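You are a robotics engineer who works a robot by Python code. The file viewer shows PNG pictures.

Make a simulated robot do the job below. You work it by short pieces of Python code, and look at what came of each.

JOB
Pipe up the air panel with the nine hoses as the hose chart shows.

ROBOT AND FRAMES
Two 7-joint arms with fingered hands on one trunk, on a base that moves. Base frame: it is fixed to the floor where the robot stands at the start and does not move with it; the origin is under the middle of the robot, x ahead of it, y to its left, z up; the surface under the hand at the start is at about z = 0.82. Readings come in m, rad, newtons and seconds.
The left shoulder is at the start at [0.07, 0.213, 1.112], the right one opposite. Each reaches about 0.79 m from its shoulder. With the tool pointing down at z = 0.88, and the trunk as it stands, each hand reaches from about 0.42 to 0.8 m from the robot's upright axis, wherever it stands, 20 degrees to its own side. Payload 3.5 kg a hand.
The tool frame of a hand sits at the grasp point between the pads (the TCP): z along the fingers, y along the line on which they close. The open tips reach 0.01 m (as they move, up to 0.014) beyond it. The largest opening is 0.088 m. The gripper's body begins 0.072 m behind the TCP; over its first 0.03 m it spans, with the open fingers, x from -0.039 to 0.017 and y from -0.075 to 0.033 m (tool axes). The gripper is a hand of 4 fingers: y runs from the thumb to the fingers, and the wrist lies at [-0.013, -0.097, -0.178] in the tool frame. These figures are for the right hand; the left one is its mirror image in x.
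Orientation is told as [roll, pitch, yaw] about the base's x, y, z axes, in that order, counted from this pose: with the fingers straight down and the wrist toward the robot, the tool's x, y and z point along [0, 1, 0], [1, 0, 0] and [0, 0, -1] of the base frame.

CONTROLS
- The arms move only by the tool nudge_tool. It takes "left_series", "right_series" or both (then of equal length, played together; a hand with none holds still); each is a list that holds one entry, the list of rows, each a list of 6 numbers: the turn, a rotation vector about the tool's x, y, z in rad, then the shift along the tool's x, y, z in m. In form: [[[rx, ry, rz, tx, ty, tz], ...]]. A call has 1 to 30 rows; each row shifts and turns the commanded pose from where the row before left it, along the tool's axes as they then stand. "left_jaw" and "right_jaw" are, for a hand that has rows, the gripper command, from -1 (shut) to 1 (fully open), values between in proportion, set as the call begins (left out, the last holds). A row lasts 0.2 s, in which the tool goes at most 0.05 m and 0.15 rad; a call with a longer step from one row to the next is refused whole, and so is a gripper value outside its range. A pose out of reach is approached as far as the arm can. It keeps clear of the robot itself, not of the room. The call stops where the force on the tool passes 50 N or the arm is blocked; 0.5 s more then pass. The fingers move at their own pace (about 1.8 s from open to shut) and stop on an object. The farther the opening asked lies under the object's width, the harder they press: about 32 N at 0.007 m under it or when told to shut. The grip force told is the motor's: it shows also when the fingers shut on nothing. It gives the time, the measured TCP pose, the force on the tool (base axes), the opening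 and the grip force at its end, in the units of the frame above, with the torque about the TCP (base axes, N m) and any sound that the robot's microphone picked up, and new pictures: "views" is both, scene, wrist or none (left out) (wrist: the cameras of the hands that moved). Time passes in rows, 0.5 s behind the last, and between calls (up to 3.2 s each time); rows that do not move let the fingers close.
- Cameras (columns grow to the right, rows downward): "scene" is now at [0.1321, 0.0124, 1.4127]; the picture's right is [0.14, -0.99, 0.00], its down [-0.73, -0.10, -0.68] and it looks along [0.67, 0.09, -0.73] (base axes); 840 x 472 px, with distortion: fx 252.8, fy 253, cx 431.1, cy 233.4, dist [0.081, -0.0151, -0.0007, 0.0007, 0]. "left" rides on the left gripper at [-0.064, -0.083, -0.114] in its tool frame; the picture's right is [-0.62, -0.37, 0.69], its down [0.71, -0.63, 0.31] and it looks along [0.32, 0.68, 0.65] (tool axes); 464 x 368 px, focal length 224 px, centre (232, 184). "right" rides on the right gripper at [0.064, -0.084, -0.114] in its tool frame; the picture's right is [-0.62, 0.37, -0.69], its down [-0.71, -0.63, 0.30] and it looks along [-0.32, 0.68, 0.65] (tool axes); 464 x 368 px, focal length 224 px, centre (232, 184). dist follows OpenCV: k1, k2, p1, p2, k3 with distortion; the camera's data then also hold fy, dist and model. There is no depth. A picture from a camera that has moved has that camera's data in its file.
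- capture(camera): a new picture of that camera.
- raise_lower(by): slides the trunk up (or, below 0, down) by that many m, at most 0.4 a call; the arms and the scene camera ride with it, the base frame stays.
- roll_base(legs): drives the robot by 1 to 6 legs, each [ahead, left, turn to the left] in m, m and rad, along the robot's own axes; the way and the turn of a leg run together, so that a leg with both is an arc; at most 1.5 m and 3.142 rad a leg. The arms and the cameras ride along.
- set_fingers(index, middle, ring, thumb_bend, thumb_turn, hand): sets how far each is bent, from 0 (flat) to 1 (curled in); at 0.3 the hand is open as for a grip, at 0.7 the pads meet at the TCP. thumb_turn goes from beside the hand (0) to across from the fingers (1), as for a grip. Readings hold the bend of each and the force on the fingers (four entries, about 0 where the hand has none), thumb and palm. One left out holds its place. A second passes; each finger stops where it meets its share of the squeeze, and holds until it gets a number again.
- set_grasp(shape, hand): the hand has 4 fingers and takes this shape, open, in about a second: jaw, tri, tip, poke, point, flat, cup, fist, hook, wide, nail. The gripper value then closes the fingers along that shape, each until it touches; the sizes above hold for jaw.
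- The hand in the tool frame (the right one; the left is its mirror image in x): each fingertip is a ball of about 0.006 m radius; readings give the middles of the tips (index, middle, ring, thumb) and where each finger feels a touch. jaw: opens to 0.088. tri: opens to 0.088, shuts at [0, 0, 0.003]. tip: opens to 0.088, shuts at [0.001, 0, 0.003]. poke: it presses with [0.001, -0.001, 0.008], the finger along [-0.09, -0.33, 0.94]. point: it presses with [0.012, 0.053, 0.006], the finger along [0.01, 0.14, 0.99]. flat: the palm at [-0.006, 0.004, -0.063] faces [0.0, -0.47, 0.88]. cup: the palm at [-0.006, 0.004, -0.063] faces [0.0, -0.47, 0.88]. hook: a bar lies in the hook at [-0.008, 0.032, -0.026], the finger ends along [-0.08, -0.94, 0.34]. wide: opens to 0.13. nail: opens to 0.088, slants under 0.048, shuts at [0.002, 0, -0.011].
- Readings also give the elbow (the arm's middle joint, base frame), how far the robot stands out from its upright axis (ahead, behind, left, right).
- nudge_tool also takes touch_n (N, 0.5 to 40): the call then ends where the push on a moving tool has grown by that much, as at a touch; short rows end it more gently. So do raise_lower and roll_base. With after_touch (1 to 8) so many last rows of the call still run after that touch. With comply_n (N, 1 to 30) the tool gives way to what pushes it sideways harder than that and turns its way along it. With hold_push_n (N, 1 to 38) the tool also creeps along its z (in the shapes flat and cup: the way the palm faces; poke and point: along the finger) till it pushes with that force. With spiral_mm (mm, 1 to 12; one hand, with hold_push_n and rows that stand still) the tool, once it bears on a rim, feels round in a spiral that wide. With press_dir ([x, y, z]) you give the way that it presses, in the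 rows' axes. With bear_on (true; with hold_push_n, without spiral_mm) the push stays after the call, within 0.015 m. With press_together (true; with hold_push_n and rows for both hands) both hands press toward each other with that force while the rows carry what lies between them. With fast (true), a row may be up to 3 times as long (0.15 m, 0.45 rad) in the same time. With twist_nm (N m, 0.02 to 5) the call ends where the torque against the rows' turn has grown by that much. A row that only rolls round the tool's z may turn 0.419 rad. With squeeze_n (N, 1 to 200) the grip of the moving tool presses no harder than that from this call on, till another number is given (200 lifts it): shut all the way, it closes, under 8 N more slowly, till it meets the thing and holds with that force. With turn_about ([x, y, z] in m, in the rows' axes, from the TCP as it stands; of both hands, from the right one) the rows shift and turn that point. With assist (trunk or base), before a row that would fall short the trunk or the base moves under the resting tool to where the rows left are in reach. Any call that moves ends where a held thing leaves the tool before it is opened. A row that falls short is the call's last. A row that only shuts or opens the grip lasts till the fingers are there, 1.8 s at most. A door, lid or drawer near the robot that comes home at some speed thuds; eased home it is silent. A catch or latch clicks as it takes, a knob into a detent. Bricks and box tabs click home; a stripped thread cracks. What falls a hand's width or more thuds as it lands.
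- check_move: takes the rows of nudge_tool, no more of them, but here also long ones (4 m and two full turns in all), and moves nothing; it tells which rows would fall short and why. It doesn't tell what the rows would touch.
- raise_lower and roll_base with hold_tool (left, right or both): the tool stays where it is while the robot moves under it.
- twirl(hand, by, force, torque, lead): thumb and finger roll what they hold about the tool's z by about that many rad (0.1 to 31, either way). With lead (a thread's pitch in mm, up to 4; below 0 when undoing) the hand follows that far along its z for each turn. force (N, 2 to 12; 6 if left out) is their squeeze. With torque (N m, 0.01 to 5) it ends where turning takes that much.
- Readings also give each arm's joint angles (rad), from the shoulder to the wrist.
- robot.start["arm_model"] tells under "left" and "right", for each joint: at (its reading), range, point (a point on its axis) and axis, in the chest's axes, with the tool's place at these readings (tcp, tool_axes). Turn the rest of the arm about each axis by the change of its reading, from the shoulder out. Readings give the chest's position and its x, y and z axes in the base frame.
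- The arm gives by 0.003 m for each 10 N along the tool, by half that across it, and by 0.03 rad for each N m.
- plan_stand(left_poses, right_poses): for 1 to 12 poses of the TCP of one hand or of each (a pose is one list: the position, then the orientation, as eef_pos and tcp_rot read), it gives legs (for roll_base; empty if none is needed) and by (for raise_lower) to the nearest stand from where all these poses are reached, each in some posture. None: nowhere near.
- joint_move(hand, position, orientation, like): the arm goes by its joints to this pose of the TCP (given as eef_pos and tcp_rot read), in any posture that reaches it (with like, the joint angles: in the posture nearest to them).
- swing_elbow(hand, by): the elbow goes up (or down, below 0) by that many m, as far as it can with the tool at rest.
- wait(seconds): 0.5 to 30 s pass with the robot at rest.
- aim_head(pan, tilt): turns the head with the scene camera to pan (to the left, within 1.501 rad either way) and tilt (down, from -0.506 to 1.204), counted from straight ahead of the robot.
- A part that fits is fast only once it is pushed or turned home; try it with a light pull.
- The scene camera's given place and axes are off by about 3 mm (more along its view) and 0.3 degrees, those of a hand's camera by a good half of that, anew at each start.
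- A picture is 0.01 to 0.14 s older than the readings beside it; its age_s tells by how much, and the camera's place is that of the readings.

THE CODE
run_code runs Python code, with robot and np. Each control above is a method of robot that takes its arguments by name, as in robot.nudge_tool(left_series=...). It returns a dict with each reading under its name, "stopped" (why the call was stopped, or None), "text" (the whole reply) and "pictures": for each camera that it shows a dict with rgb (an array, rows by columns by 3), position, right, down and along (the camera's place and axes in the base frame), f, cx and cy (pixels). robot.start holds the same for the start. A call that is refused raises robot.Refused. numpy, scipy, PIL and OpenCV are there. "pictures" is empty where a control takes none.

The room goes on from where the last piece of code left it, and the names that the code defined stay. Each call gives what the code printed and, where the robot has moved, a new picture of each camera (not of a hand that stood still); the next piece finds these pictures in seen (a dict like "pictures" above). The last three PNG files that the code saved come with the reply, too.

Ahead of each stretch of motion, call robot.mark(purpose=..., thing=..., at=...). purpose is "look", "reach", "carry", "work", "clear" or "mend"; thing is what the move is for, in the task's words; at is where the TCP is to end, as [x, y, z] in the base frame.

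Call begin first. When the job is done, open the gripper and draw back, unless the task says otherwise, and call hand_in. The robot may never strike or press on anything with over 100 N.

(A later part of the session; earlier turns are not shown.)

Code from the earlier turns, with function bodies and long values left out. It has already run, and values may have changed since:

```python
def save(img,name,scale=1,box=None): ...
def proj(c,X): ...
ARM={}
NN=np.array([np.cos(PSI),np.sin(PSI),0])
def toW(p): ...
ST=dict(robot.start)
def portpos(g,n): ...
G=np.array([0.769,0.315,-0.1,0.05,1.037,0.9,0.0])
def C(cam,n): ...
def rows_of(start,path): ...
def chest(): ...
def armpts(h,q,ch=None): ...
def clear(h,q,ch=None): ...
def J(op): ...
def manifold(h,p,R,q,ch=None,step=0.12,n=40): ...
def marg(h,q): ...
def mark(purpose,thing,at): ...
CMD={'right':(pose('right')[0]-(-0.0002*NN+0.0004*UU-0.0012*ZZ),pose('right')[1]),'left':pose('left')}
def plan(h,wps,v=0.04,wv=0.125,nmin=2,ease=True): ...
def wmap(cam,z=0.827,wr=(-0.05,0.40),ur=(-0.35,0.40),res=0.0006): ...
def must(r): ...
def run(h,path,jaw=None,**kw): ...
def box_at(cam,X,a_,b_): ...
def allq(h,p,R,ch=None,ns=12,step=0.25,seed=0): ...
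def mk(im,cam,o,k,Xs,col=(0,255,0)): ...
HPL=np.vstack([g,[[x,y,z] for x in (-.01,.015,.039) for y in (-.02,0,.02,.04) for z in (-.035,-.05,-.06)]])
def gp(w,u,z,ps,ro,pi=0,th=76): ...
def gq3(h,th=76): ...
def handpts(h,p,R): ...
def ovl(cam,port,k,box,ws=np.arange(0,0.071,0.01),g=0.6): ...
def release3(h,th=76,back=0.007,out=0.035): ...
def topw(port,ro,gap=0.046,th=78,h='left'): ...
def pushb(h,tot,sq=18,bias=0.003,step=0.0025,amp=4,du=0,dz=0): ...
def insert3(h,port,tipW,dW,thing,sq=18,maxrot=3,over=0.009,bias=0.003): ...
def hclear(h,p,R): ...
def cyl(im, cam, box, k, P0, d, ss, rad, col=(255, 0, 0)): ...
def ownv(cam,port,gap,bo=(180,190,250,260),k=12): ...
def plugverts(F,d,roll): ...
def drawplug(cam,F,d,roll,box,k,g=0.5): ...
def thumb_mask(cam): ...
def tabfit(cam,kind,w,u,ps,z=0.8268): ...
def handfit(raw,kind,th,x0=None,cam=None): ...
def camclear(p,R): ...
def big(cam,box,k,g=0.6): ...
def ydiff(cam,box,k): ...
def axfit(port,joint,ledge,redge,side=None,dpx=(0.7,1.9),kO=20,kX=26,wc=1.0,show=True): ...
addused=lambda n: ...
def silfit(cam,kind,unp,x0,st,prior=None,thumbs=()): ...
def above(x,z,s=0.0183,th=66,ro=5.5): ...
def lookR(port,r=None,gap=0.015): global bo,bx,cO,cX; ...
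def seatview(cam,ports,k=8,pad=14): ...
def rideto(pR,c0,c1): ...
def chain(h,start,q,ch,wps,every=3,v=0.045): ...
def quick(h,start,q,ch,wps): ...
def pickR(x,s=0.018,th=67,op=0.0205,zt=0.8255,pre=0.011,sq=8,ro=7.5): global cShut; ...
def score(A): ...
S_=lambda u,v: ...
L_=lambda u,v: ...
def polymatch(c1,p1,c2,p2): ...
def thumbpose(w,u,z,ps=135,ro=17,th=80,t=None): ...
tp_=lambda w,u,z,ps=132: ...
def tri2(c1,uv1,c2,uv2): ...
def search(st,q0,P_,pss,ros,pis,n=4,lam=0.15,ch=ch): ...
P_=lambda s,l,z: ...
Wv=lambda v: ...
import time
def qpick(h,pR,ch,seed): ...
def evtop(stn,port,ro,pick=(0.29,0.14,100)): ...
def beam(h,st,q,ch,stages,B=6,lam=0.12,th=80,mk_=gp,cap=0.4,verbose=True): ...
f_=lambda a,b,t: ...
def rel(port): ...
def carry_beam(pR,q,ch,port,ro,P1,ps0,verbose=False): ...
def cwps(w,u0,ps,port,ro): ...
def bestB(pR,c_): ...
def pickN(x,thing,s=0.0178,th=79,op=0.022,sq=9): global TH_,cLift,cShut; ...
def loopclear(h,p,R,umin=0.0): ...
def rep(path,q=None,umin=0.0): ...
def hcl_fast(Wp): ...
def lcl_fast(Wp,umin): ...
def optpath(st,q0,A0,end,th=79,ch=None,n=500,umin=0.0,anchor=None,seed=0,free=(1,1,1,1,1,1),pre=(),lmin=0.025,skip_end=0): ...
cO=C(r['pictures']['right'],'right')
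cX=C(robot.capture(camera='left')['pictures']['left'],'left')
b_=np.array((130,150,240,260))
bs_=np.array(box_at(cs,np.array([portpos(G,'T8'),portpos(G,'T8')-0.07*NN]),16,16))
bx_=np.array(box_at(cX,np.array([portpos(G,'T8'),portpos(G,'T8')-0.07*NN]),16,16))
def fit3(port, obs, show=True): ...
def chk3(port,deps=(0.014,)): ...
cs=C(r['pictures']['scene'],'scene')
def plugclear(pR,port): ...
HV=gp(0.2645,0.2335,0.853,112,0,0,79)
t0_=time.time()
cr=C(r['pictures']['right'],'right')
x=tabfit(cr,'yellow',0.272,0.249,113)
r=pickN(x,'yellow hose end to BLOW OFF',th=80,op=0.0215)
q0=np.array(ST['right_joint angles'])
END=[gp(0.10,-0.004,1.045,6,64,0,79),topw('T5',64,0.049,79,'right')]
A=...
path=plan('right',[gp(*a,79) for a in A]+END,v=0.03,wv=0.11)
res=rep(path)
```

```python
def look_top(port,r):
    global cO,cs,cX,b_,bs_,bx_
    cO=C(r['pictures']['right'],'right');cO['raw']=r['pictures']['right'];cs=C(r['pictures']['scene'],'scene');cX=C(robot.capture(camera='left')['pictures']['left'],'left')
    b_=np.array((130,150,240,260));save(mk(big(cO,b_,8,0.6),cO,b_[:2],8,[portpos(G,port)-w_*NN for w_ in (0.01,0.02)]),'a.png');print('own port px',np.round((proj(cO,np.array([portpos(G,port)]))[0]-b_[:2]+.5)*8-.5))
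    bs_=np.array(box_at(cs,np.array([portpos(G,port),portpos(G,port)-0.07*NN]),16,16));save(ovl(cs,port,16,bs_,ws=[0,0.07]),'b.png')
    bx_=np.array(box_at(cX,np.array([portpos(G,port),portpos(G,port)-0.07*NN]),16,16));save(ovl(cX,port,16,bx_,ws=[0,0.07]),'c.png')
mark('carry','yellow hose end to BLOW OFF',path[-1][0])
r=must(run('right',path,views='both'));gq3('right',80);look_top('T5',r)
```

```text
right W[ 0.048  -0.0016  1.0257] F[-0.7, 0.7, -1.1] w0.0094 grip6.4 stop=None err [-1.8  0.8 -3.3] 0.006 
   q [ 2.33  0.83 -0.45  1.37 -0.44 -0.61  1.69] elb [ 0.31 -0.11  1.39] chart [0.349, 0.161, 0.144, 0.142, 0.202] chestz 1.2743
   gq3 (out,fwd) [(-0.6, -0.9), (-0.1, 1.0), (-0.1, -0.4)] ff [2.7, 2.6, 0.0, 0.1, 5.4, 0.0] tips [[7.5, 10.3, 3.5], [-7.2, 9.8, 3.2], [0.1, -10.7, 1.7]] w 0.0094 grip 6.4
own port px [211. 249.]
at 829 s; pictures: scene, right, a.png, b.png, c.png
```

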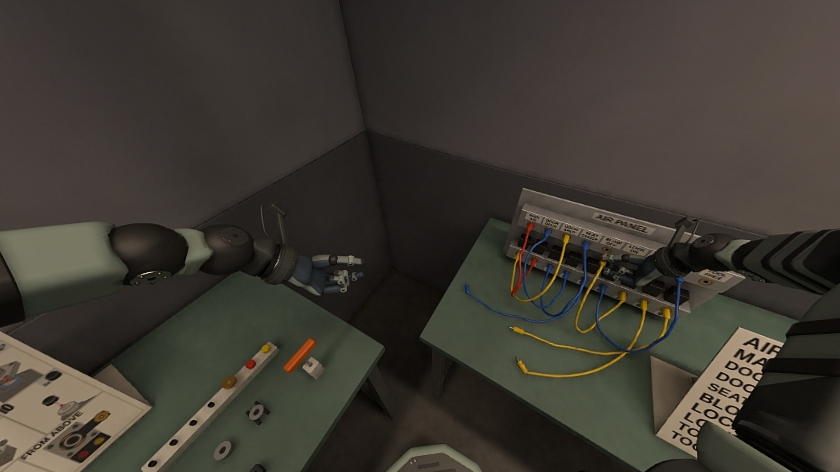

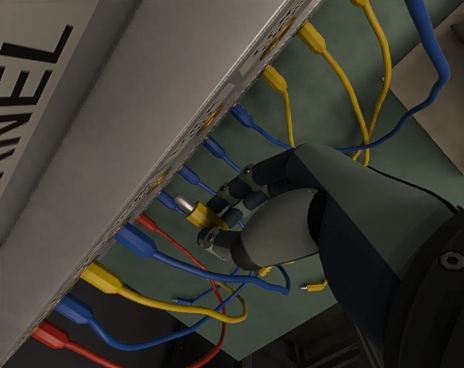

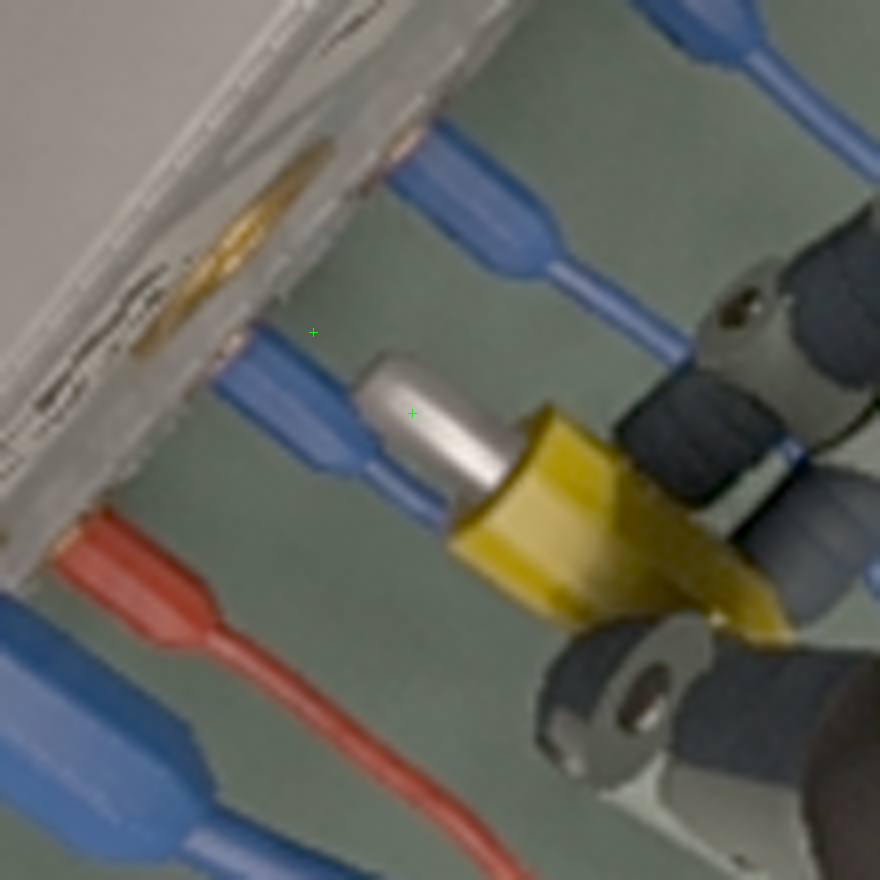

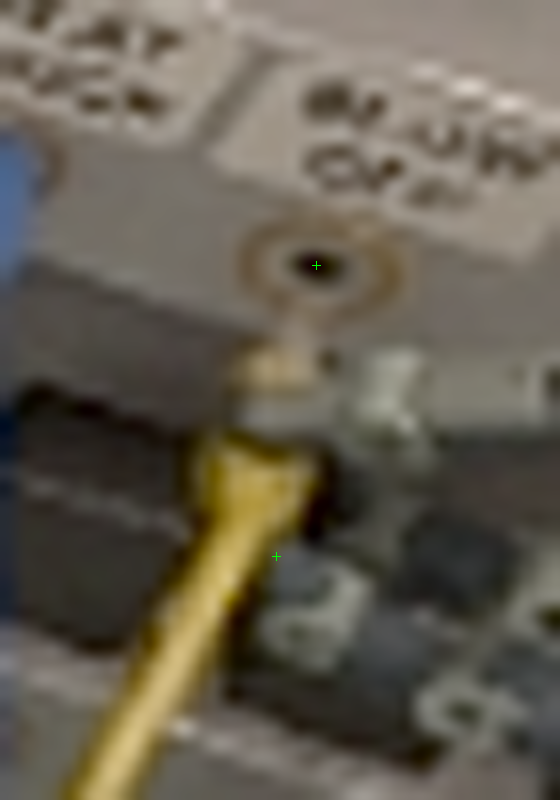

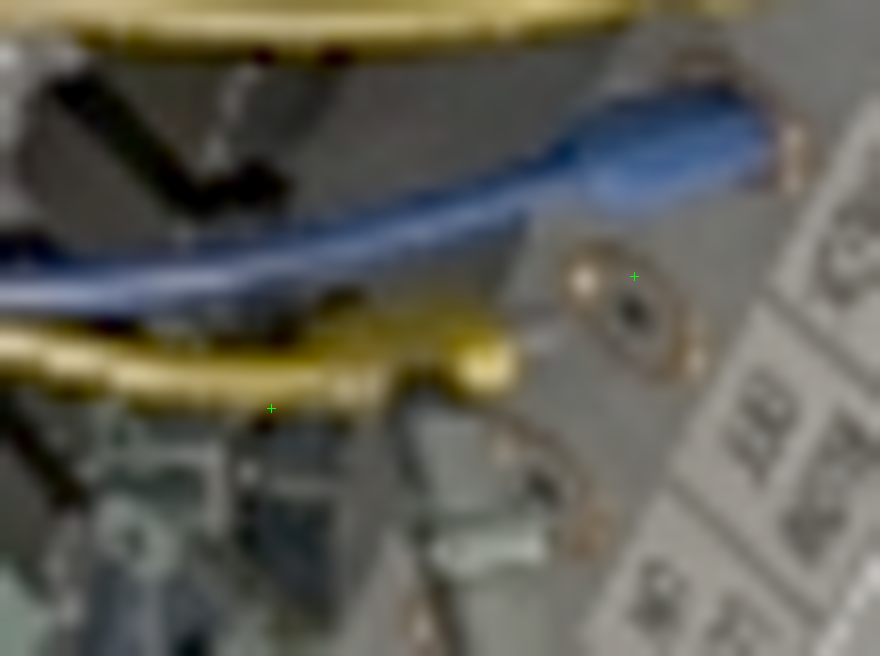

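```python
t,d=fit3('T5',[(cO,b_,8,(227,247),[(0,(372,368),0.6),(14,(500,478),0.5)]),(cs,bs_,16,(318,266),[(0,(298,315),0.7),(14,(278,365),0.6),(44.5,(245,510),0.5)]),(cX,bx_,16,(630,309),[(0,(560,322),0.9),(14,(500,350),0.7)])])
print(t,d)
import inspect
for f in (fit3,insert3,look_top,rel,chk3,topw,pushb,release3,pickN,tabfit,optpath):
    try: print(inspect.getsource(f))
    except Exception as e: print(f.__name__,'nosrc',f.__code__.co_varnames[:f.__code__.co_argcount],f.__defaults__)
```

```text
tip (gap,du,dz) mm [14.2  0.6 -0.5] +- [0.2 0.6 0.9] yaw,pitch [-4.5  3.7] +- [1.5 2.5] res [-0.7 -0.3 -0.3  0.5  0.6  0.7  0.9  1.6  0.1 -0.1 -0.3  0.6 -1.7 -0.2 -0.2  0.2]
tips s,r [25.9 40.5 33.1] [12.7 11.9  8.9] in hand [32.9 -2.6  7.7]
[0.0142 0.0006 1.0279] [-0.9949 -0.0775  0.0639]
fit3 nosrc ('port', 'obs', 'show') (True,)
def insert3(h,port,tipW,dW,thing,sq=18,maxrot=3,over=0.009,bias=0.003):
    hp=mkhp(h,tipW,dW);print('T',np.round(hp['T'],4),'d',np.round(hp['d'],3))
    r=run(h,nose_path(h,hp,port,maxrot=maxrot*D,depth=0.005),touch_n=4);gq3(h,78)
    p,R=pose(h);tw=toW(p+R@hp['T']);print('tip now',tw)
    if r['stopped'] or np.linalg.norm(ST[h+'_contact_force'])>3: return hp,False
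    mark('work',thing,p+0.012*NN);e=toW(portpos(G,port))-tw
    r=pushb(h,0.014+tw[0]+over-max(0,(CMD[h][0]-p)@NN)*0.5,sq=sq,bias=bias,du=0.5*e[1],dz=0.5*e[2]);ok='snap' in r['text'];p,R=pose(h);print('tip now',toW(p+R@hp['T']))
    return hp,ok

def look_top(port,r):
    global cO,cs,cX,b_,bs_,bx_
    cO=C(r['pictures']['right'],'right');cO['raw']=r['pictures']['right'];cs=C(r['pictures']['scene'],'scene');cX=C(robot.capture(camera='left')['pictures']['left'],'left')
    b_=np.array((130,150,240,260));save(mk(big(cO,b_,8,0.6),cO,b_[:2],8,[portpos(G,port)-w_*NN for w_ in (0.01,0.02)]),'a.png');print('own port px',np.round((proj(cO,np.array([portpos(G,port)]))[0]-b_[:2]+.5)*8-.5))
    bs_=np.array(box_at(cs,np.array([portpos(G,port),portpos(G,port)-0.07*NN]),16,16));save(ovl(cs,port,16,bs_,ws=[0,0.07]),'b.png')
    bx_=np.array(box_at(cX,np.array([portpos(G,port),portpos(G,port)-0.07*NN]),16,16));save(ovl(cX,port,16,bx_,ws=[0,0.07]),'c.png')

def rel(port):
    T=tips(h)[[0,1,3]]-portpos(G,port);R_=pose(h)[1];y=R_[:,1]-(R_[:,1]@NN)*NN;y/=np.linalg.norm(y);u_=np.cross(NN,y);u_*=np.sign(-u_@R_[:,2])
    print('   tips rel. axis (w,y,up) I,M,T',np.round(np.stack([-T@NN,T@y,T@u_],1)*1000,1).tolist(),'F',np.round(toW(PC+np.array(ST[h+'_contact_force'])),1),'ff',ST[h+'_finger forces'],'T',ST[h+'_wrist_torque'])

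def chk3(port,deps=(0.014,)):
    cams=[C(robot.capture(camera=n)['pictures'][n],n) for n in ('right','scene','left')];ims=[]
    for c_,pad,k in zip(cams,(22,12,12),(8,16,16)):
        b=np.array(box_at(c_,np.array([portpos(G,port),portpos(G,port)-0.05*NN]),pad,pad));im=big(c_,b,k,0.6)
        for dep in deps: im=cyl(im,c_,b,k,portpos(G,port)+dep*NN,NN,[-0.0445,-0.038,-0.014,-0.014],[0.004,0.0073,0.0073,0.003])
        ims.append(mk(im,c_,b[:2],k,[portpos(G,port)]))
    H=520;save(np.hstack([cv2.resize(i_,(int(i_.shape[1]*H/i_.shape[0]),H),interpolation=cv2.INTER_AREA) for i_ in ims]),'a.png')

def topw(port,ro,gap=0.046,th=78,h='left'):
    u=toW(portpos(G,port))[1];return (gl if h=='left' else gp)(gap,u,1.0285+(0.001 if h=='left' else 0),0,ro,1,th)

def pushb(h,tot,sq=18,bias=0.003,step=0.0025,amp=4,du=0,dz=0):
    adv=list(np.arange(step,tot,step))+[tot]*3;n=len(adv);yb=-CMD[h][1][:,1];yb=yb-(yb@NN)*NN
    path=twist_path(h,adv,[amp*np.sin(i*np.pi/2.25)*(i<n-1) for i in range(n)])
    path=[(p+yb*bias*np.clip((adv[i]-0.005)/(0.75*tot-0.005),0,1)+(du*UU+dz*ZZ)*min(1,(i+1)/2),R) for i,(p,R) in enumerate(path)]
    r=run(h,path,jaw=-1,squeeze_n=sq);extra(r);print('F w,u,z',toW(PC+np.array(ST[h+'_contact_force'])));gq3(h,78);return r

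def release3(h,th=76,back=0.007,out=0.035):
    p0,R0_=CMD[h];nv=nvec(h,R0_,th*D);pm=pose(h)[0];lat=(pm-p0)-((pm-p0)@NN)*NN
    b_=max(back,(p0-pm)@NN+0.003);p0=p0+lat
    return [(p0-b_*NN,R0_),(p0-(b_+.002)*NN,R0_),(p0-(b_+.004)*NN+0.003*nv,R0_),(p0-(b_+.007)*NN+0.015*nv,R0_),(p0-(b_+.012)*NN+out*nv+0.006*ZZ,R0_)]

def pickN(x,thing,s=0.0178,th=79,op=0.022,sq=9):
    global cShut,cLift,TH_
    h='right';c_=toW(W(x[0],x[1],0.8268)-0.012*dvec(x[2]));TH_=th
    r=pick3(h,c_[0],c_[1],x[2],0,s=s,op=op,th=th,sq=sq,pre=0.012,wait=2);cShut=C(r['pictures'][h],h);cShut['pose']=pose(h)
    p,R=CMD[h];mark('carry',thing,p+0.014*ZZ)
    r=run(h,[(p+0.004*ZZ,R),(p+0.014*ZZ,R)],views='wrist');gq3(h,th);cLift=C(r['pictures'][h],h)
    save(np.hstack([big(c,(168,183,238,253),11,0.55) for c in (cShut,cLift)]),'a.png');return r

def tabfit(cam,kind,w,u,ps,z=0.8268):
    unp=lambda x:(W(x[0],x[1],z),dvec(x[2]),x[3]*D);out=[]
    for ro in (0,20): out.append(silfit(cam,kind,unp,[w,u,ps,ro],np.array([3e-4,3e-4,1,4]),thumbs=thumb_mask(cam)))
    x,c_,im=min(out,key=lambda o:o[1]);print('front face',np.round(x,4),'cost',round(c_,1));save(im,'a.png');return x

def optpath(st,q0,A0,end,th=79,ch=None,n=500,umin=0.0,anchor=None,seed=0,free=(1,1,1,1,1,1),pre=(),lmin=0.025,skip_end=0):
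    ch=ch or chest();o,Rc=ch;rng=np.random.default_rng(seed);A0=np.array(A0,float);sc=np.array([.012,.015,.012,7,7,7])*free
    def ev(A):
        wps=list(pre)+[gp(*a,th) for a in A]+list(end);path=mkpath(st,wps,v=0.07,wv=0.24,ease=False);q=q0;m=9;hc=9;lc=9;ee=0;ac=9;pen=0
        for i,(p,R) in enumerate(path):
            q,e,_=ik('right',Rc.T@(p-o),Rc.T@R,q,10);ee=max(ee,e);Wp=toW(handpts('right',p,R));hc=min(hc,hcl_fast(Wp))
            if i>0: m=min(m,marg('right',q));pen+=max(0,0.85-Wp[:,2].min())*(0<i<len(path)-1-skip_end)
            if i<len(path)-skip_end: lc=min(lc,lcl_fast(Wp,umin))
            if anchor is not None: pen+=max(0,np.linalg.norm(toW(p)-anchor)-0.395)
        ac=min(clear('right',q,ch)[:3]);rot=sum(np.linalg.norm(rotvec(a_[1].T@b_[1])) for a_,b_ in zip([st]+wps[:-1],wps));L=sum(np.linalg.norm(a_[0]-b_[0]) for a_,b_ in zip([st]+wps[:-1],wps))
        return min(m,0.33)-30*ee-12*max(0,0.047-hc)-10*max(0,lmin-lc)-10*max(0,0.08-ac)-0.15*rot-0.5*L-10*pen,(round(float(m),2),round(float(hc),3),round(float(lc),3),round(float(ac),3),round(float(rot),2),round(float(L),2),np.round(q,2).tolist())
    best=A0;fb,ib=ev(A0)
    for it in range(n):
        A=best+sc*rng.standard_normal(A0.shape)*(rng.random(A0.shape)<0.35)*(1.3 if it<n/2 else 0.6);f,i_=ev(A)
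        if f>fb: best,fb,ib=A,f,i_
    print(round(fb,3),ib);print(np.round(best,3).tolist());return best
at 829 s; pictures: a.png
```

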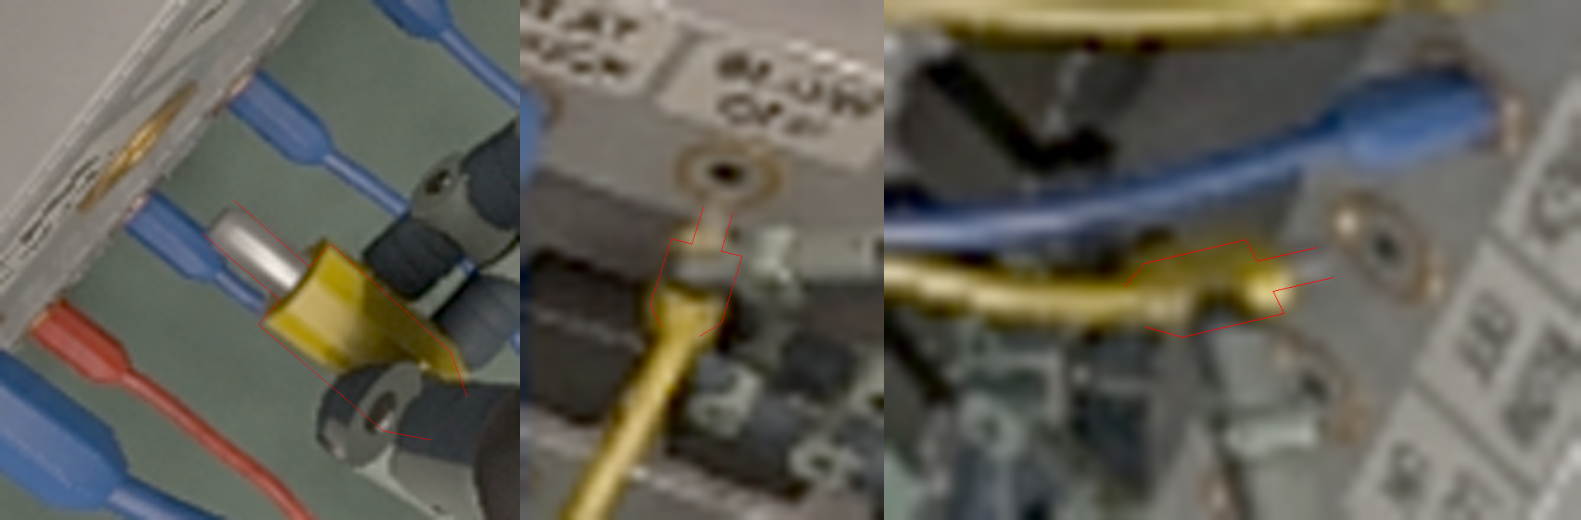

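```python
thing='yellow hose from port 7 to BLOW OFF'
mark('carry',thing,CMD['right'][0]+0.018*NN)
hp,ok=insert3('right','T5',t,d,thing);print(ok);rel('T5');chk3('T5')
```

```text
T [ 0.0329 -0.0026  0.0077] d [ 0.995 -0.013  0.102]
right W[ 0.0294 -0.0058  1.0297] F[-1.6, 0.1, -1.5] w0.0107 grip6.2 stop=None err [-0.1 -0.9  1.7] 0.004 
   q [ 2.19  0.88 -0.31  1.12 -0.46 -0.83  1.71] elb [ 0.31 -0.11  1.36] chart [0.319, 0.159, 0.156, 0.159, 0.225] chestz 1.2742
   gq3 (out,fwd) [(-0.9, -0.6), (0.5, 1.0), (1.4, 0.8)] ff [3.0, 3.4, 0.0, 0.1, 5.5, 0.1] tips [[7.5, 10.3, 3.5], [-7.0, 10.9, 2.5], [-0.9, -10.7, 1.1]] w 0.0107 grip 6.2
tip now [-0.0041 -0.0009  1.0301]
right W[ 0.0142 -0.0041  1.0327] F[-13.1, 0.0, 0.1] w0.0088 grip17.8 stop=None err [ 3.6 -0.9  2.4] 0.011 
   q [ 2.09  0.9  -0.2   0.99 -0.44 -0.92  1.73] elb [ 0.29 -0.11  1.34] chart [0.305, 0.162, 0.162, 0.171, 0.238] chestz 1.2753
   >> heard: snap
   extra: ['heard: snap']
F w,u,z [13.0255 -1.3951  0.1   ]
   gq3 (out,fwd) [(-0.3, -0.6), (1.3, -1.6), (0.2, 1.1)] ff [9.2, 9.5, 0.0, 0.1, 16.7, 0.0] tips [[7.5, 10.3, 3.5], [-6.2, 9.4, 2.3], [-2.5, -10.4, 1.4]] w 0.0088 grip 17.8
tip now [-0.0193  0.0008  1.0328]
True
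   tips rel. axis (w,y,up) I,M,T [[6.5, 8.4, 2.8], [20.3, 7.3, 2.7], [16.5, -12.4, 3.9]] F [13.  -1.4  0.1] ff [9.2, 9.5, 0.0, 0.1, 16.7, 0.0] T [-0.01, 0.04, 0.03]
at 834 s; pictures: scene, right, a.png
```

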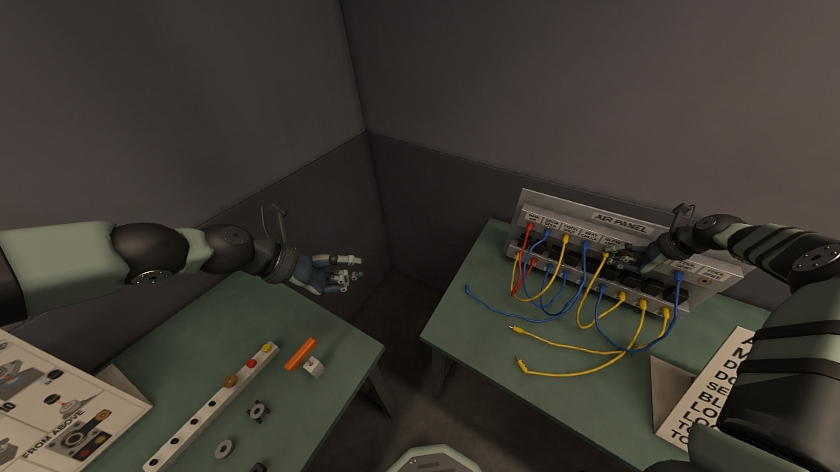

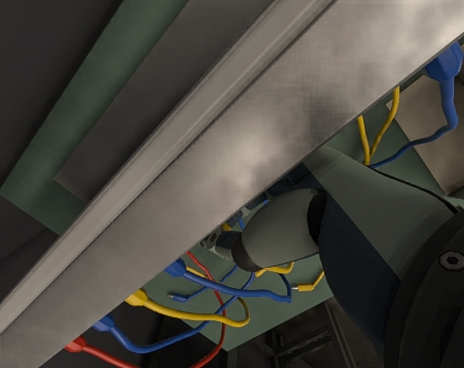

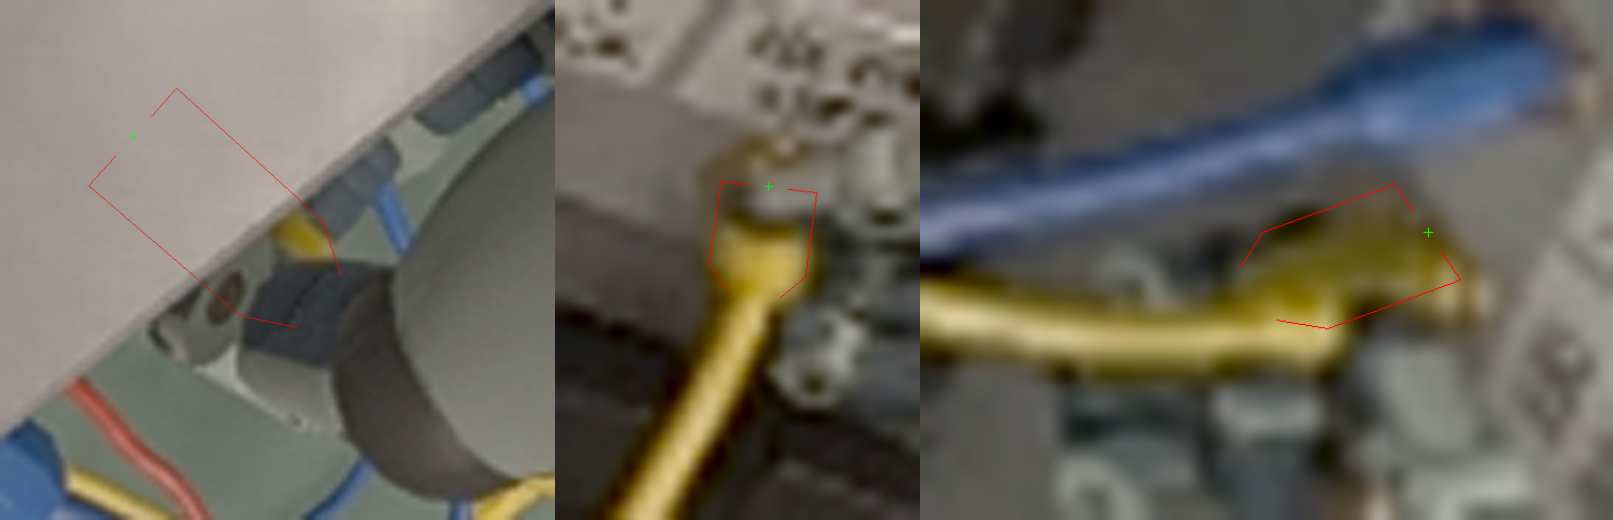

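```python
path=release3('right',72,back=0.008,out=0.033);path=path[:2]+[path[1]]+path[2:]
for p,R in path: print(np.round(toW(p),4))
mark('clear',thing,path[-1][0])
r=run('right',path,jaw=J(0.024));addused('T5');chk3('T5')
```

```text
[ 0.0186 -0.0041  1.0327]
[ 0.0206 -0.0041  1.0327]
[ 0.0206 -0.0041  1.0327]
[ 0.022  -0.0068  1.034 ]
[ 0.0225 -0.0173  1.0391]
[ 0.0238 -0.0332  1.0528]
right W[ 0.0244 -0.0327  1.055 ] F[0.0, -0.8, 0.4] w0.0263 grip0.0 stop=None err [0.5 0.5 2.2] 0.003 
   q [ 2.26  0.92 -0.34  1.06 -0.45 -0.94  1.69] elb [ 0.31 -0.13  1.36] chart [0.324, 0.173, 0.169, 0.161, 0.226] chestz 1.2745
at 835 s; pictures: scene, right, a.png
```

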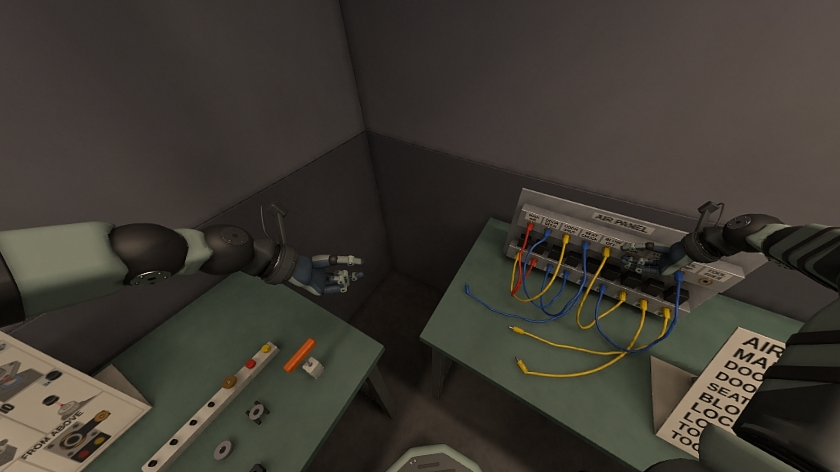

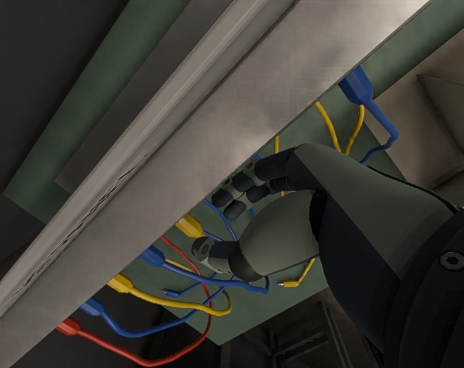

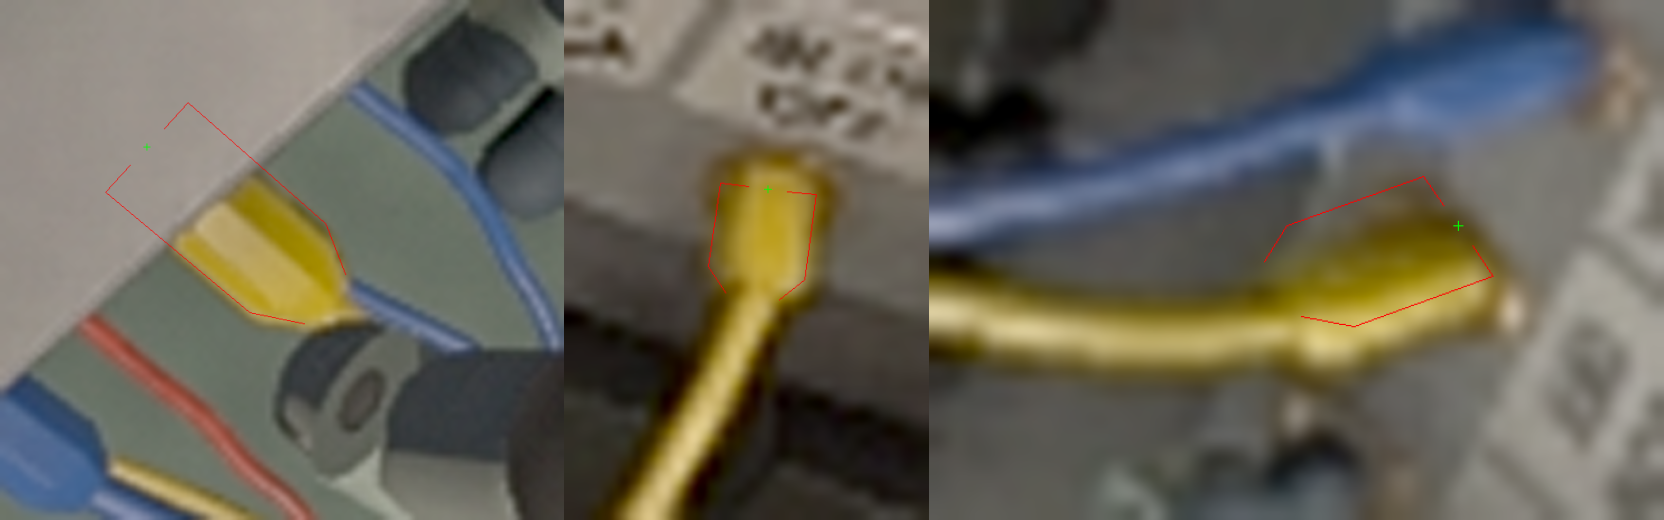

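```python
cs=C(robot.capture(camera='scene')['pictures']['scene'],'scene');cX=C(robot.capture(camera='left')['pictures']['left'],'left')
save(wmap(cs),'a.png');save(wmap(cX),'b.png');save(big(cs,(440,190,740,400),5,0.8),'c.png')
```

```text
at 835 s; pictures: a.png, b.png, c.png
```

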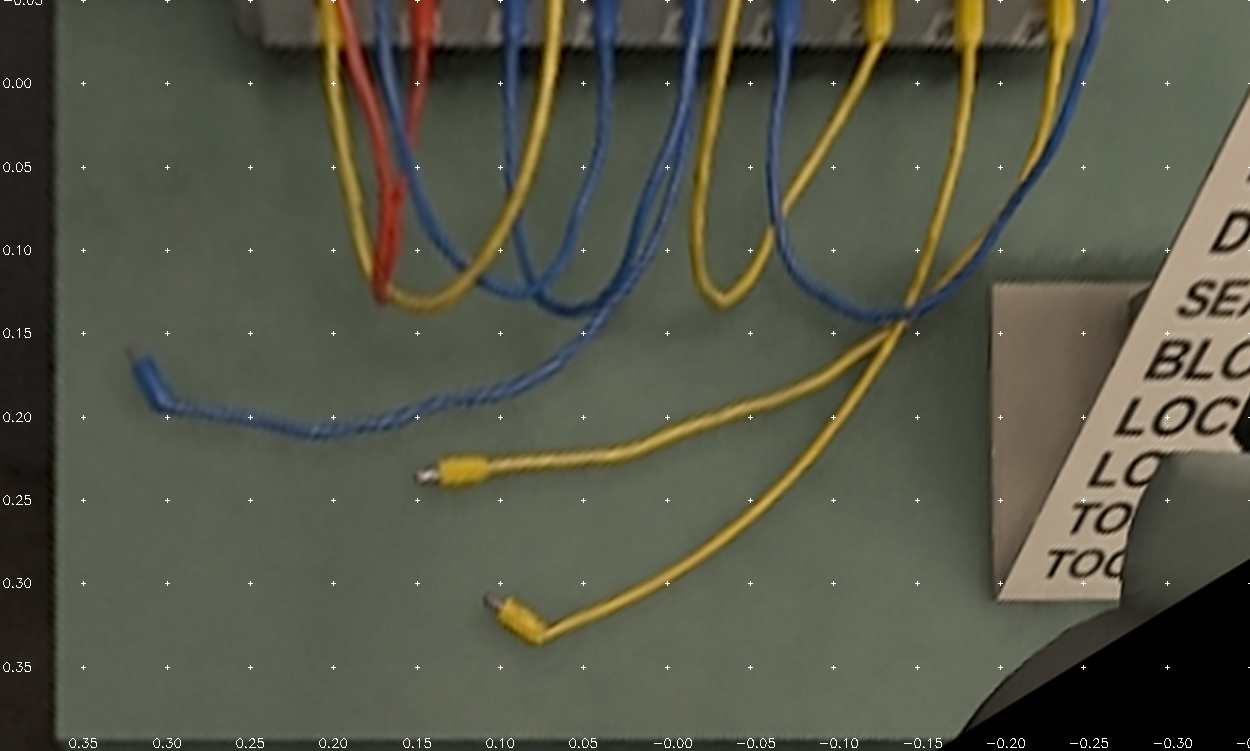

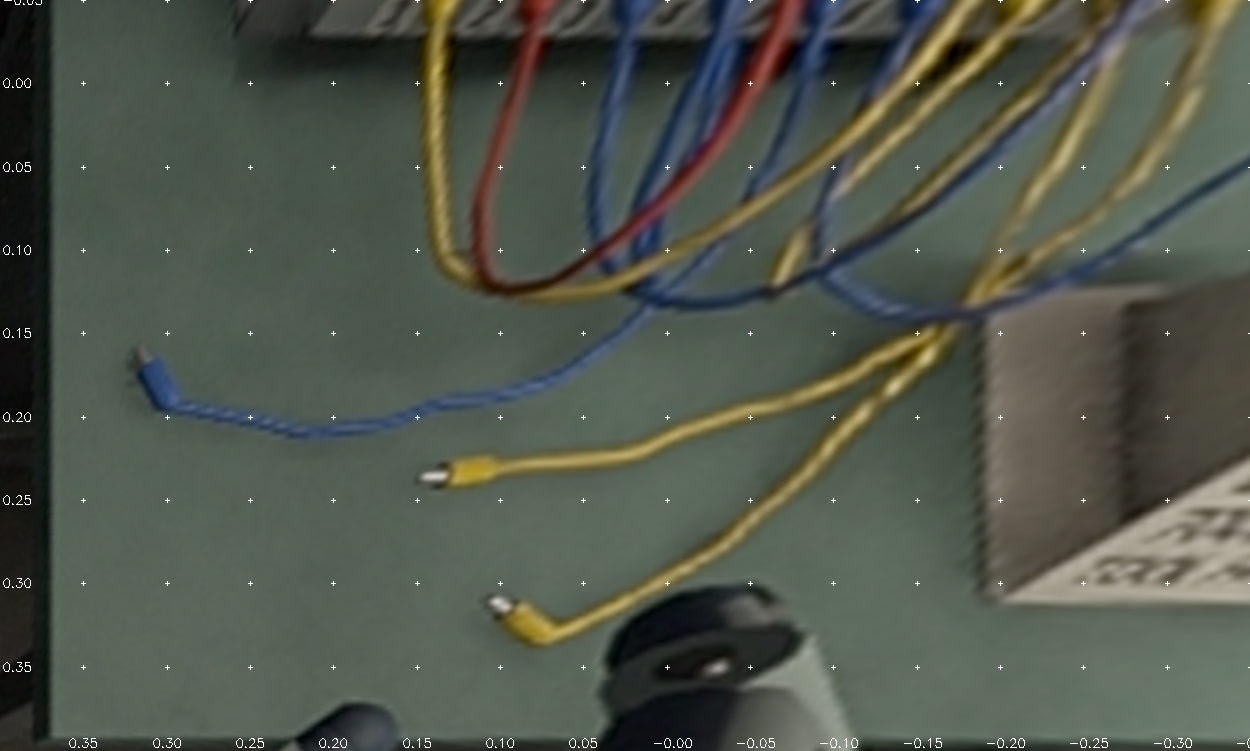

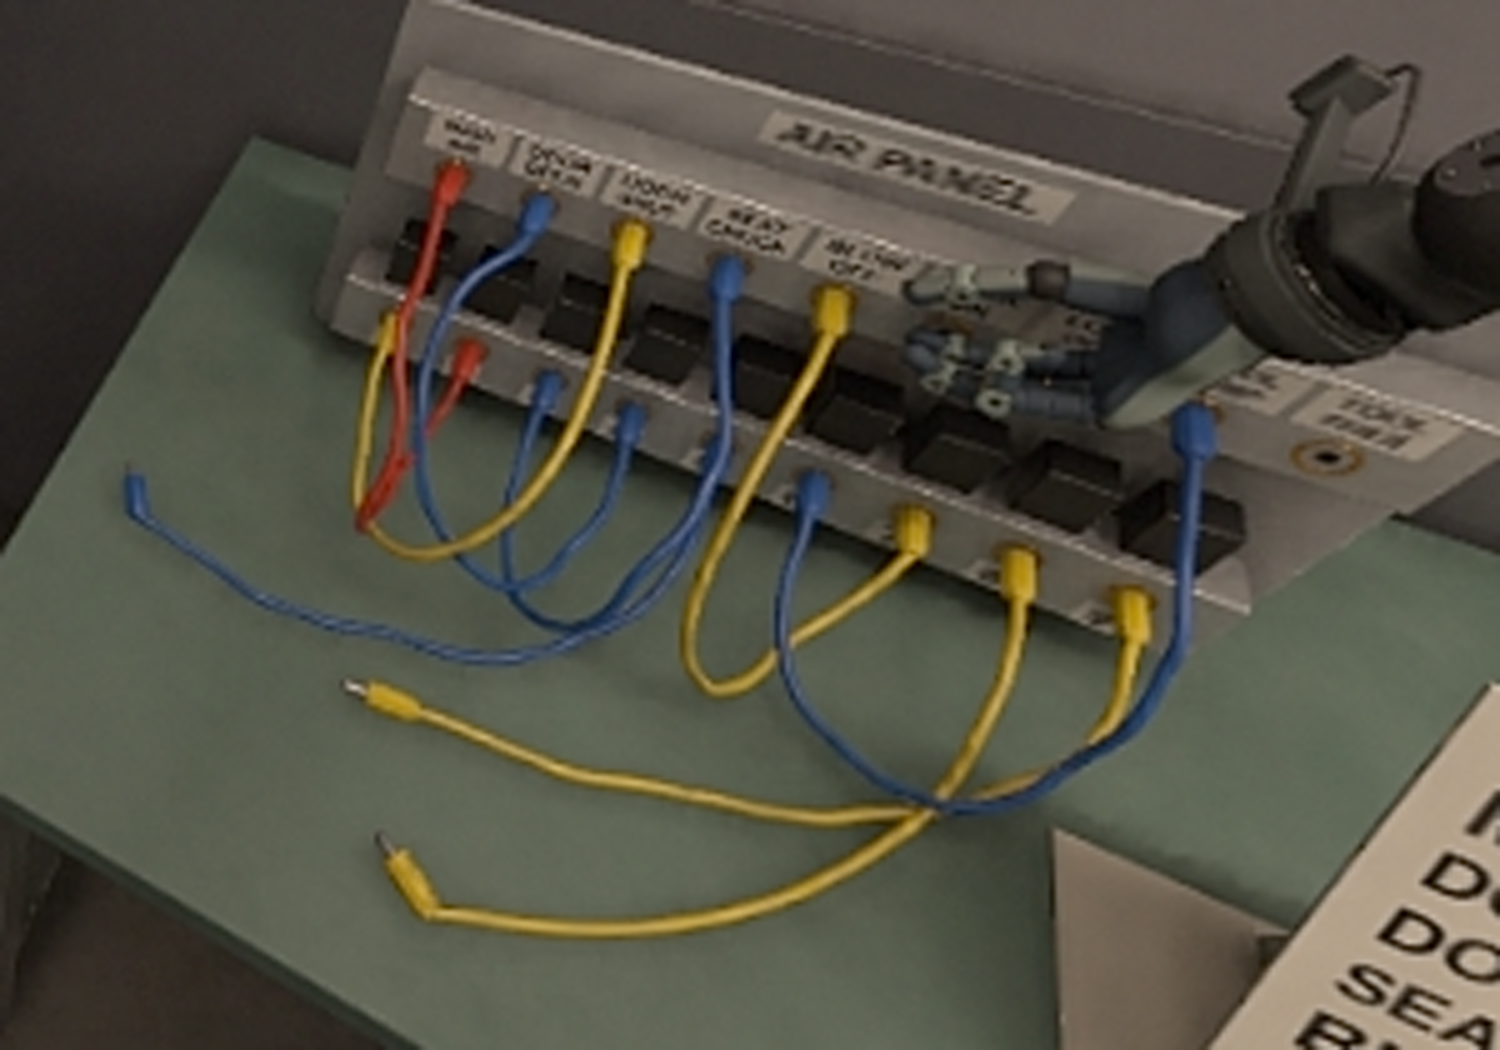

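```python
ch=chest();print(np.round(ARM['right']['lim'],2).tolist())
for ps in (25,30,35,40,45,50):
    pR=gp(0.178,0.307,0.827,ps,0,0,80)
    qs=allq('right',*pR,ns=10)
    if not qs: print(ps,'none');continue
    for br in (1,-1):
        qq=[q for q in qs if q[6]*br>0]
        if qq:
            q=max(qq,key=lambda x:marg('right',x));print(ps,br,round(marg('right',q),2),np.round(q,2),np.round(clear('right',q,ch),3))
for ro in (40,45,50,55):
    pR=topw('T6',ro,0.012,79,'right');q,e=qpick('right',pR,ch,ST['right_joint angles']);print(ro,np.round(q,2),round(marg('right',q),2),e<1e-3,plugclear(pR,'T8'),plugclear(pR,'T5'),hclear('right',*pR),camclear(*pR))
print(ST['right_joint angles'])
```

```text
[[-1.15, 2.97], [-0.4, 2.57], [-2.57, 2.57], [0.03, 2.51], [-1.47, 1.47], [-2.01, 2.01], [-3.0, 3.0]]
25 -1 0.34 [ 0.81 -0.04  2.23  0.64 -0.48  1.66 -1.2 ] [0.402 0.402 0.53  0.514 0.599]
30 1 0.27 [ 1.06 -0.07  2.15  0.31  0.99  1.34  0.07] [0.427 0.432 0.527 0.514 0.599]
30 -1 0.37 [ 0.78 -0.01  2.19  0.71 -0.59  1.64 -1.35] [0.392 0.392 0.526 0.514 0.599]
35 1 0.37 [ 1.05 -0.03  2.08  0.41  1.09  1.3   0.13] [0.417 0.419 0.525 0.514 0.598]
35 -1 0.39 [ 0.75  0.01  2.17  0.78 -0.67  1.62 -1.48] [0.382 0.382 0.52  0.514 0.598]
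40 1 0.35 [1.   0.05 2.11 0.58 1.11 1.36 0.09] [0.393 0.393 0.515 0.514 0.596]
40 -1 0.42 [ 0.73  0.04  2.15  0.84 -0.73  1.59 -1.59] [0.372 0.372 0.514 0.514 0.596]
45 1 0.36 [0.96 0.1  2.12 0.71 1.11 1.38 0.03] [0.373 0.373 0.506 0.514 0.593]
45 -1 0.42 [ 0.7   0.07  2.15  0.91 -0.78  1.56 -1.7 ] [0.362 0.362 0.508 0.514 0.593]
50 1 0.28 [ 1.38 -0.12  0.69  0.77  1.17  0.13  0.89] [0.445 0.454 0.536 0.514 0.59 ]
50 -1 0.42 [ 0.67  0.14  2.15  1.03 -0.63  1.55 -1.63] [0.34  0.34  0.491 0.514 0.59 ]
40 [ 2.19  0.59 -0.56  1.22 -0.28 -0.68  1.74] 0.77 True 0.036 0.069 (0.103, -0.026) 0.242
45 [ 2.21  0.67 -0.53  1.19 -0.32 -0.69  1.72] 0.76 True 0.031 0.071 (0.101, -0.026) 0.235
50 [ 2.22  0.74 -0.49  1.16 -0.35 -0.72  1.71] 0.75 True 0.027 0.073 (0.099, -0.026) 0.227
55 [ 2.22  0.82 -0.44  1.13 -0.38 -0.75  1.69] 0.75 True 0.024 0.075 (0.098, -0.026) 0.22
[2.257, 0.922, -0.342, 1.061, -0.447, -0.937, 1.689]
at 835 s; pictures: none, as the robot has not moved
```

```python
print(toW(ch[0]))
q0=np.array(ST['right_joint angles'])
HOV=gp(0.180,0.305,0.853,42,0,0,79)
first=gp(0.06,-0.04,1.11,0,60,0,79)
A=optpath(CMD['right'],q0,[(0.16,0.03,1.10,15,45,0),(0.22,0.2,1.02,38,25,0),(0.19,0.30,0.90,42,5,0)],[HOV],umin=-0.16,pre=[first],skip_end=0,n=400)
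path=plan('right',[first]+[gp(*a,79) for a in A]+[HOV],v=0.045,wv=0.13);res=rep(path,umin=-0.16)
print([loopclear('right',*x_,-0.16) for x_ in path])
```

```text
[0.7474 0.1179 1.2745]
-0.73 (0.02, 0.079, 0.011, 0.48, 1.72, 0.61, [1.58, -0.38, 0.01, 1.03, 0.77, -0.42, 1.53])
[[0.138, 0.045, 1.064, 22.671, 22.686, 29.356], [0.238, 0.2, 1.024, 28.96, 15.607, 32.405], [0.238, 0.292, 0.918, 35.202, 9.621, 28.098]]
21 [ 1.58 -0.38  0.02  1.03  0.77 -0.42  1.52] (0.02, 0.184, 0.0) hand-chart 0.078 cam 0.226 loops 0.0
[0.0, 0.118, 0.144, 0.168, 0.186, 0.155, 0.12, 0.089, 0.084, 0.089, 0.093, 0.087, 0.081, 0.053, 0.028, 0.022, 0.02, 0.015, 0.006, 0.008, 0.011]
at 835 s; pictures: none, as the robot has not moved
```

```python
def cm(path,start=None):
    rows=rows_of(start or CMD['right'],path);return robot.check_move(right_series=[rows])['text']
print(cm(path))
for ps in (40,45,50,55):
    pR=gp(0.178,0.307,0.827,ps,0,0,80);q,e=qpick('right',pR,ch,res[0]);ms=manifold('right',*pR,q,ch,step=0.2,n=20)
    print(ps,e);
    for q_ in ms[::2]: print('   ',np.round(q_,2),round(marg('right',q_),2),np.round(toW(armpts('right',q_,ch)[2][3]),2))
```

```text
every row is in reach
right fingertips at the last pose, as now bent (base frame): [[0.645, 0.626, 0.855], [0.634, 0.618, 0.853], [0.601, 0.624, 0.899], [0.618, 0.652, 0.855]]
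40 0.0005349142911611183
    [ 1.42 -0.38 -0.04  0.81  0.81 -0.51  1.47] 0.02 [0.41 0.22 1.21]
    [ 1.37 -0.32  0.17  0.68  1.01 -0.4   1.26] 0.08 [0.41 0.22 1.19]
    [ 1.31 -0.28  0.37  0.52  1.16 -0.26  1.05] 0.12 [0.41 0.21 1.18]
    [ 1.23 -0.28  0.57  0.32  1.25 -0.11  0.85] 0.12 [0.42 0.21 1.16]
    [ 1.16 -0.32  0.52  0.15  1.26 -0.16  0.77] 0.08 [0.43 0.21 1.14]
45 0.00019363165025402076
    [ 1.47 -0.38 -0.04  0.92  0.75 -0.42  1.47] 0.02 [0.41 0.23 1.22]
    [ 1.44 -0.3   0.18  0.83  0.94 -0.31  1.27] 0.1 [0.4  0.22 1.21]
    [ 1.39 -0.23  0.41  0.72  1.1  -0.15  1.08] 0.17 [0.39 0.21 1.2 ]
    [ 1.33 -0.18  0.66  0.61  1.21  0.04  0.9 ] 0.22 [0.39 0.2  1.18]
    [ 1.28 -0.13  0.92  0.53  1.28  0.27  0.74] 0.19 [0.38 0.19 1.17]
    [ 1.23 -0.09  1.19  0.49  1.3   0.51  0.6 ] 0.17 [0.38 0.18 1.17]
    [ 1.18 -0.03  1.46  0.5   1.3   0.76  0.47] 0.17 [0.37 0.17 1.16]
    [1.12 0.02 1.73 0.54 1.27 1.01 0.33] 0.2 [0.36 0.15 1.15]
    [1.03 0.07 1.97 0.63 1.2  1.24 0.18] 0.26 [0.36 0.14 1.13]
    [ 0.93  0.11  2.16  0.74  1.07  1.42 -0.02] 0.4 [0.36 0.12 1.11]
    [ 0.84  0.15  2.27  0.87  0.86  1.54 -0.27] 0.3 [0.37 0.1  1.09]
50 2.4228172907854422e-05
    [ 1.51 -0.38 -0.03  1.01  0.7  -0.34  1.45] 0.02 [0.41 0.23 1.23]
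    [ 1.48 -0.28  0.2   0.93  0.89 -0.22  1.25] 0.12 [0.39 0.21 1.22]
    [ 1.44 -0.19  0.44  0.85  1.05 -0.06  1.07] 0.21 [0.38 0.2  1.21]
    [ 1.38 -0.12  0.69  0.77  1.17  0.13  0.89] 0.28 [0.37 0.19 1.2 ]
    [ 1.31 -0.06  0.95  0.7   1.25  0.35  0.73] 0.22 [0.36 0.18 1.18]
    [ 1.25 -0.    1.22  0.66  1.29  0.58  0.59] 0.18 [0.36 0.16 1.17]
    [1.18 0.05 1.49 0.66 1.29 0.82 0.44] 0.17 [0.35 0.15 1.16]
    [1.09 0.1  1.75 0.69 1.26 1.06 0.29] 0.2 [0.35 0.14 1.14]
    [0.99 0.14 1.99 0.76 1.18 1.27 0.1 ] 0.28 [0.35 0.12 1.12]
    [ 0.89  0.17  2.17  0.86  1.03  1.43 -0.12] 0.4 [0.36 0.1  1.1 ]
    [ 0.8   0.19  2.25  0.97  0.8   1.52 -0.38] 0.31 [0.37 0.08 1.08]
55 5.2578917465172896e-05
    [ 1.54 -0.37 -0.03  1.08  0.66 -0.25  1.42] 0.03 [0.41 0.23 1.24]
    [ 1.52 -0.26  0.2   1.02  0.85 -0.14  1.22] 0.14 [0.39 0.21 1.23]
    [ 1.47 -0.16  0.45  0.95  1.01  0.01  1.04] 0.24 [0.37 0.19 1.22]
    [ 1.41 -0.07  0.7   0.88  1.13  0.2   0.86] 0.33 [0.36 0.18 1.21]
    [1.34 0.01 0.96 0.83 1.21 0.41 0.7 ] 0.25 [0.35 0.16 1.19]
    [1.26 0.07 1.23 0.79 1.26 0.63 0.55] 0.21 [0.35 0.15 1.17]
    [1.17 0.12 1.5  0.79 1.27 0.86 0.39] 0.19 [0.34 0.13 1.16]
    [1.07 0.16 1.76 0.81 1.24 1.08 0.22] 0.23 [0.34 0.12 1.14]
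    [0.97 0.19 1.99 0.87 1.15 1.28 0.02] 0.32 [0.35 0.1  1.12]
    [ 0.86  0.22  2.15  0.96  0.98  1.42 -0.23] 0.41 [0.36 0.08 1.1 ]
    [ 0.78  0.24  2.23  1.06  0.74  1.49 -0.49] 0.33 [0.36 0.07 1.08]
at 835 s; pictures: scene
```

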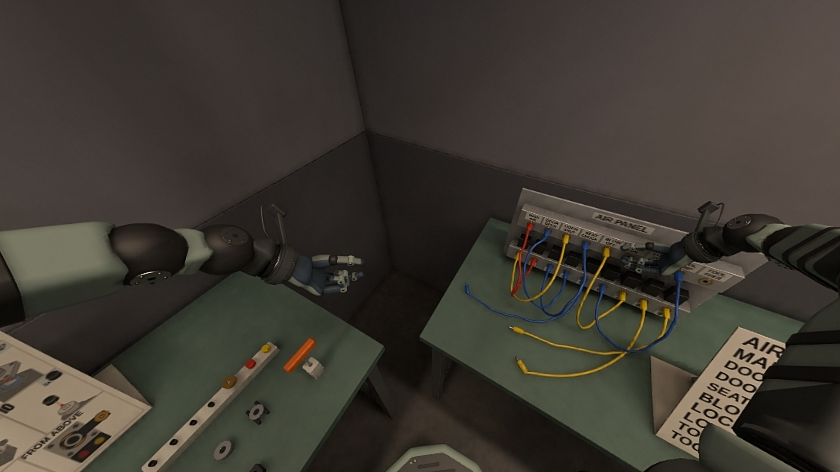

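```python
import time
HOV=gp(0.180,0.305,0.853,47,0,0,79);t0=time.time()
cands=[]
for sd,A0 in enumerate([[(0.2,0.0,1.08,30,45,0),(0.30,0.16,0.97,70,20,0),(0.22,0.29,0.89,60,0,0)],[(0.2,0.02,1.08,20,30,0),(0.28,0.18,0.96,55,-10,0),(0.22,0.29,0.89,55,-5,0)],[(0.2,0.02,1.08,40,60,0),(0.28,0.18,0.96,75,40,-10),(0.22,0.29,0.89,60,10,0)]]):
    cands.append(optpath(CMD['right'],q0,A0,[HOV],umin=-0.16,pre=[first],skip_end=2,n=350,seed=sd,lmin=0.02));print(time.time()-t0)
```

```text
-0.609 (0.02, 0.082, 0.036, 0.481, 1.6, 0.67, [1.61, -0.38, 0.01, 1.11, 0.71, -0.34, 1.51])
[[0.124, -0.03, 1.094, 25.102, 33.805, 2.002], [0.322, 0.151, 0.961, 43.896, 8.708, -1.354], [0.221, 0.274, 0.861, 50.437, 0.0, 4.566]]
13.634859323501587
-0.566 (0.02, 0.083, 0.023, 0.481, 1.52, 0.62, [1.61, -0.38, 0.02, 1.11, 0.72, -0.34, 1.5])
[[0.183, 0.052, 1.042, 3.584, 54.628, 1.926], [0.278, 0.159, 0.943, 47.139, -0.752, 3.948], [0.229, 0.282, 0.901, 49.291, 0.624, 2.477]]
28.833638429641724
-0.603 (0.02, 0.083, 0.021, 0.481, 1.79, 0.64, [1.61, -0.38, 0.01, 1.11, 0.71, -0.34, 1.51])
[[0.168, 0.043, 1.086, 2.856, 62.013, 2.36], [0.262, 0.144, 0.991, 50.95, 1.543, 7.581], [0.237, 0.312, 0.878, 55.25, 5.631, 7.466]]
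41.93225049972534
at 835 s; pictures: none, as the robot has not moved
```

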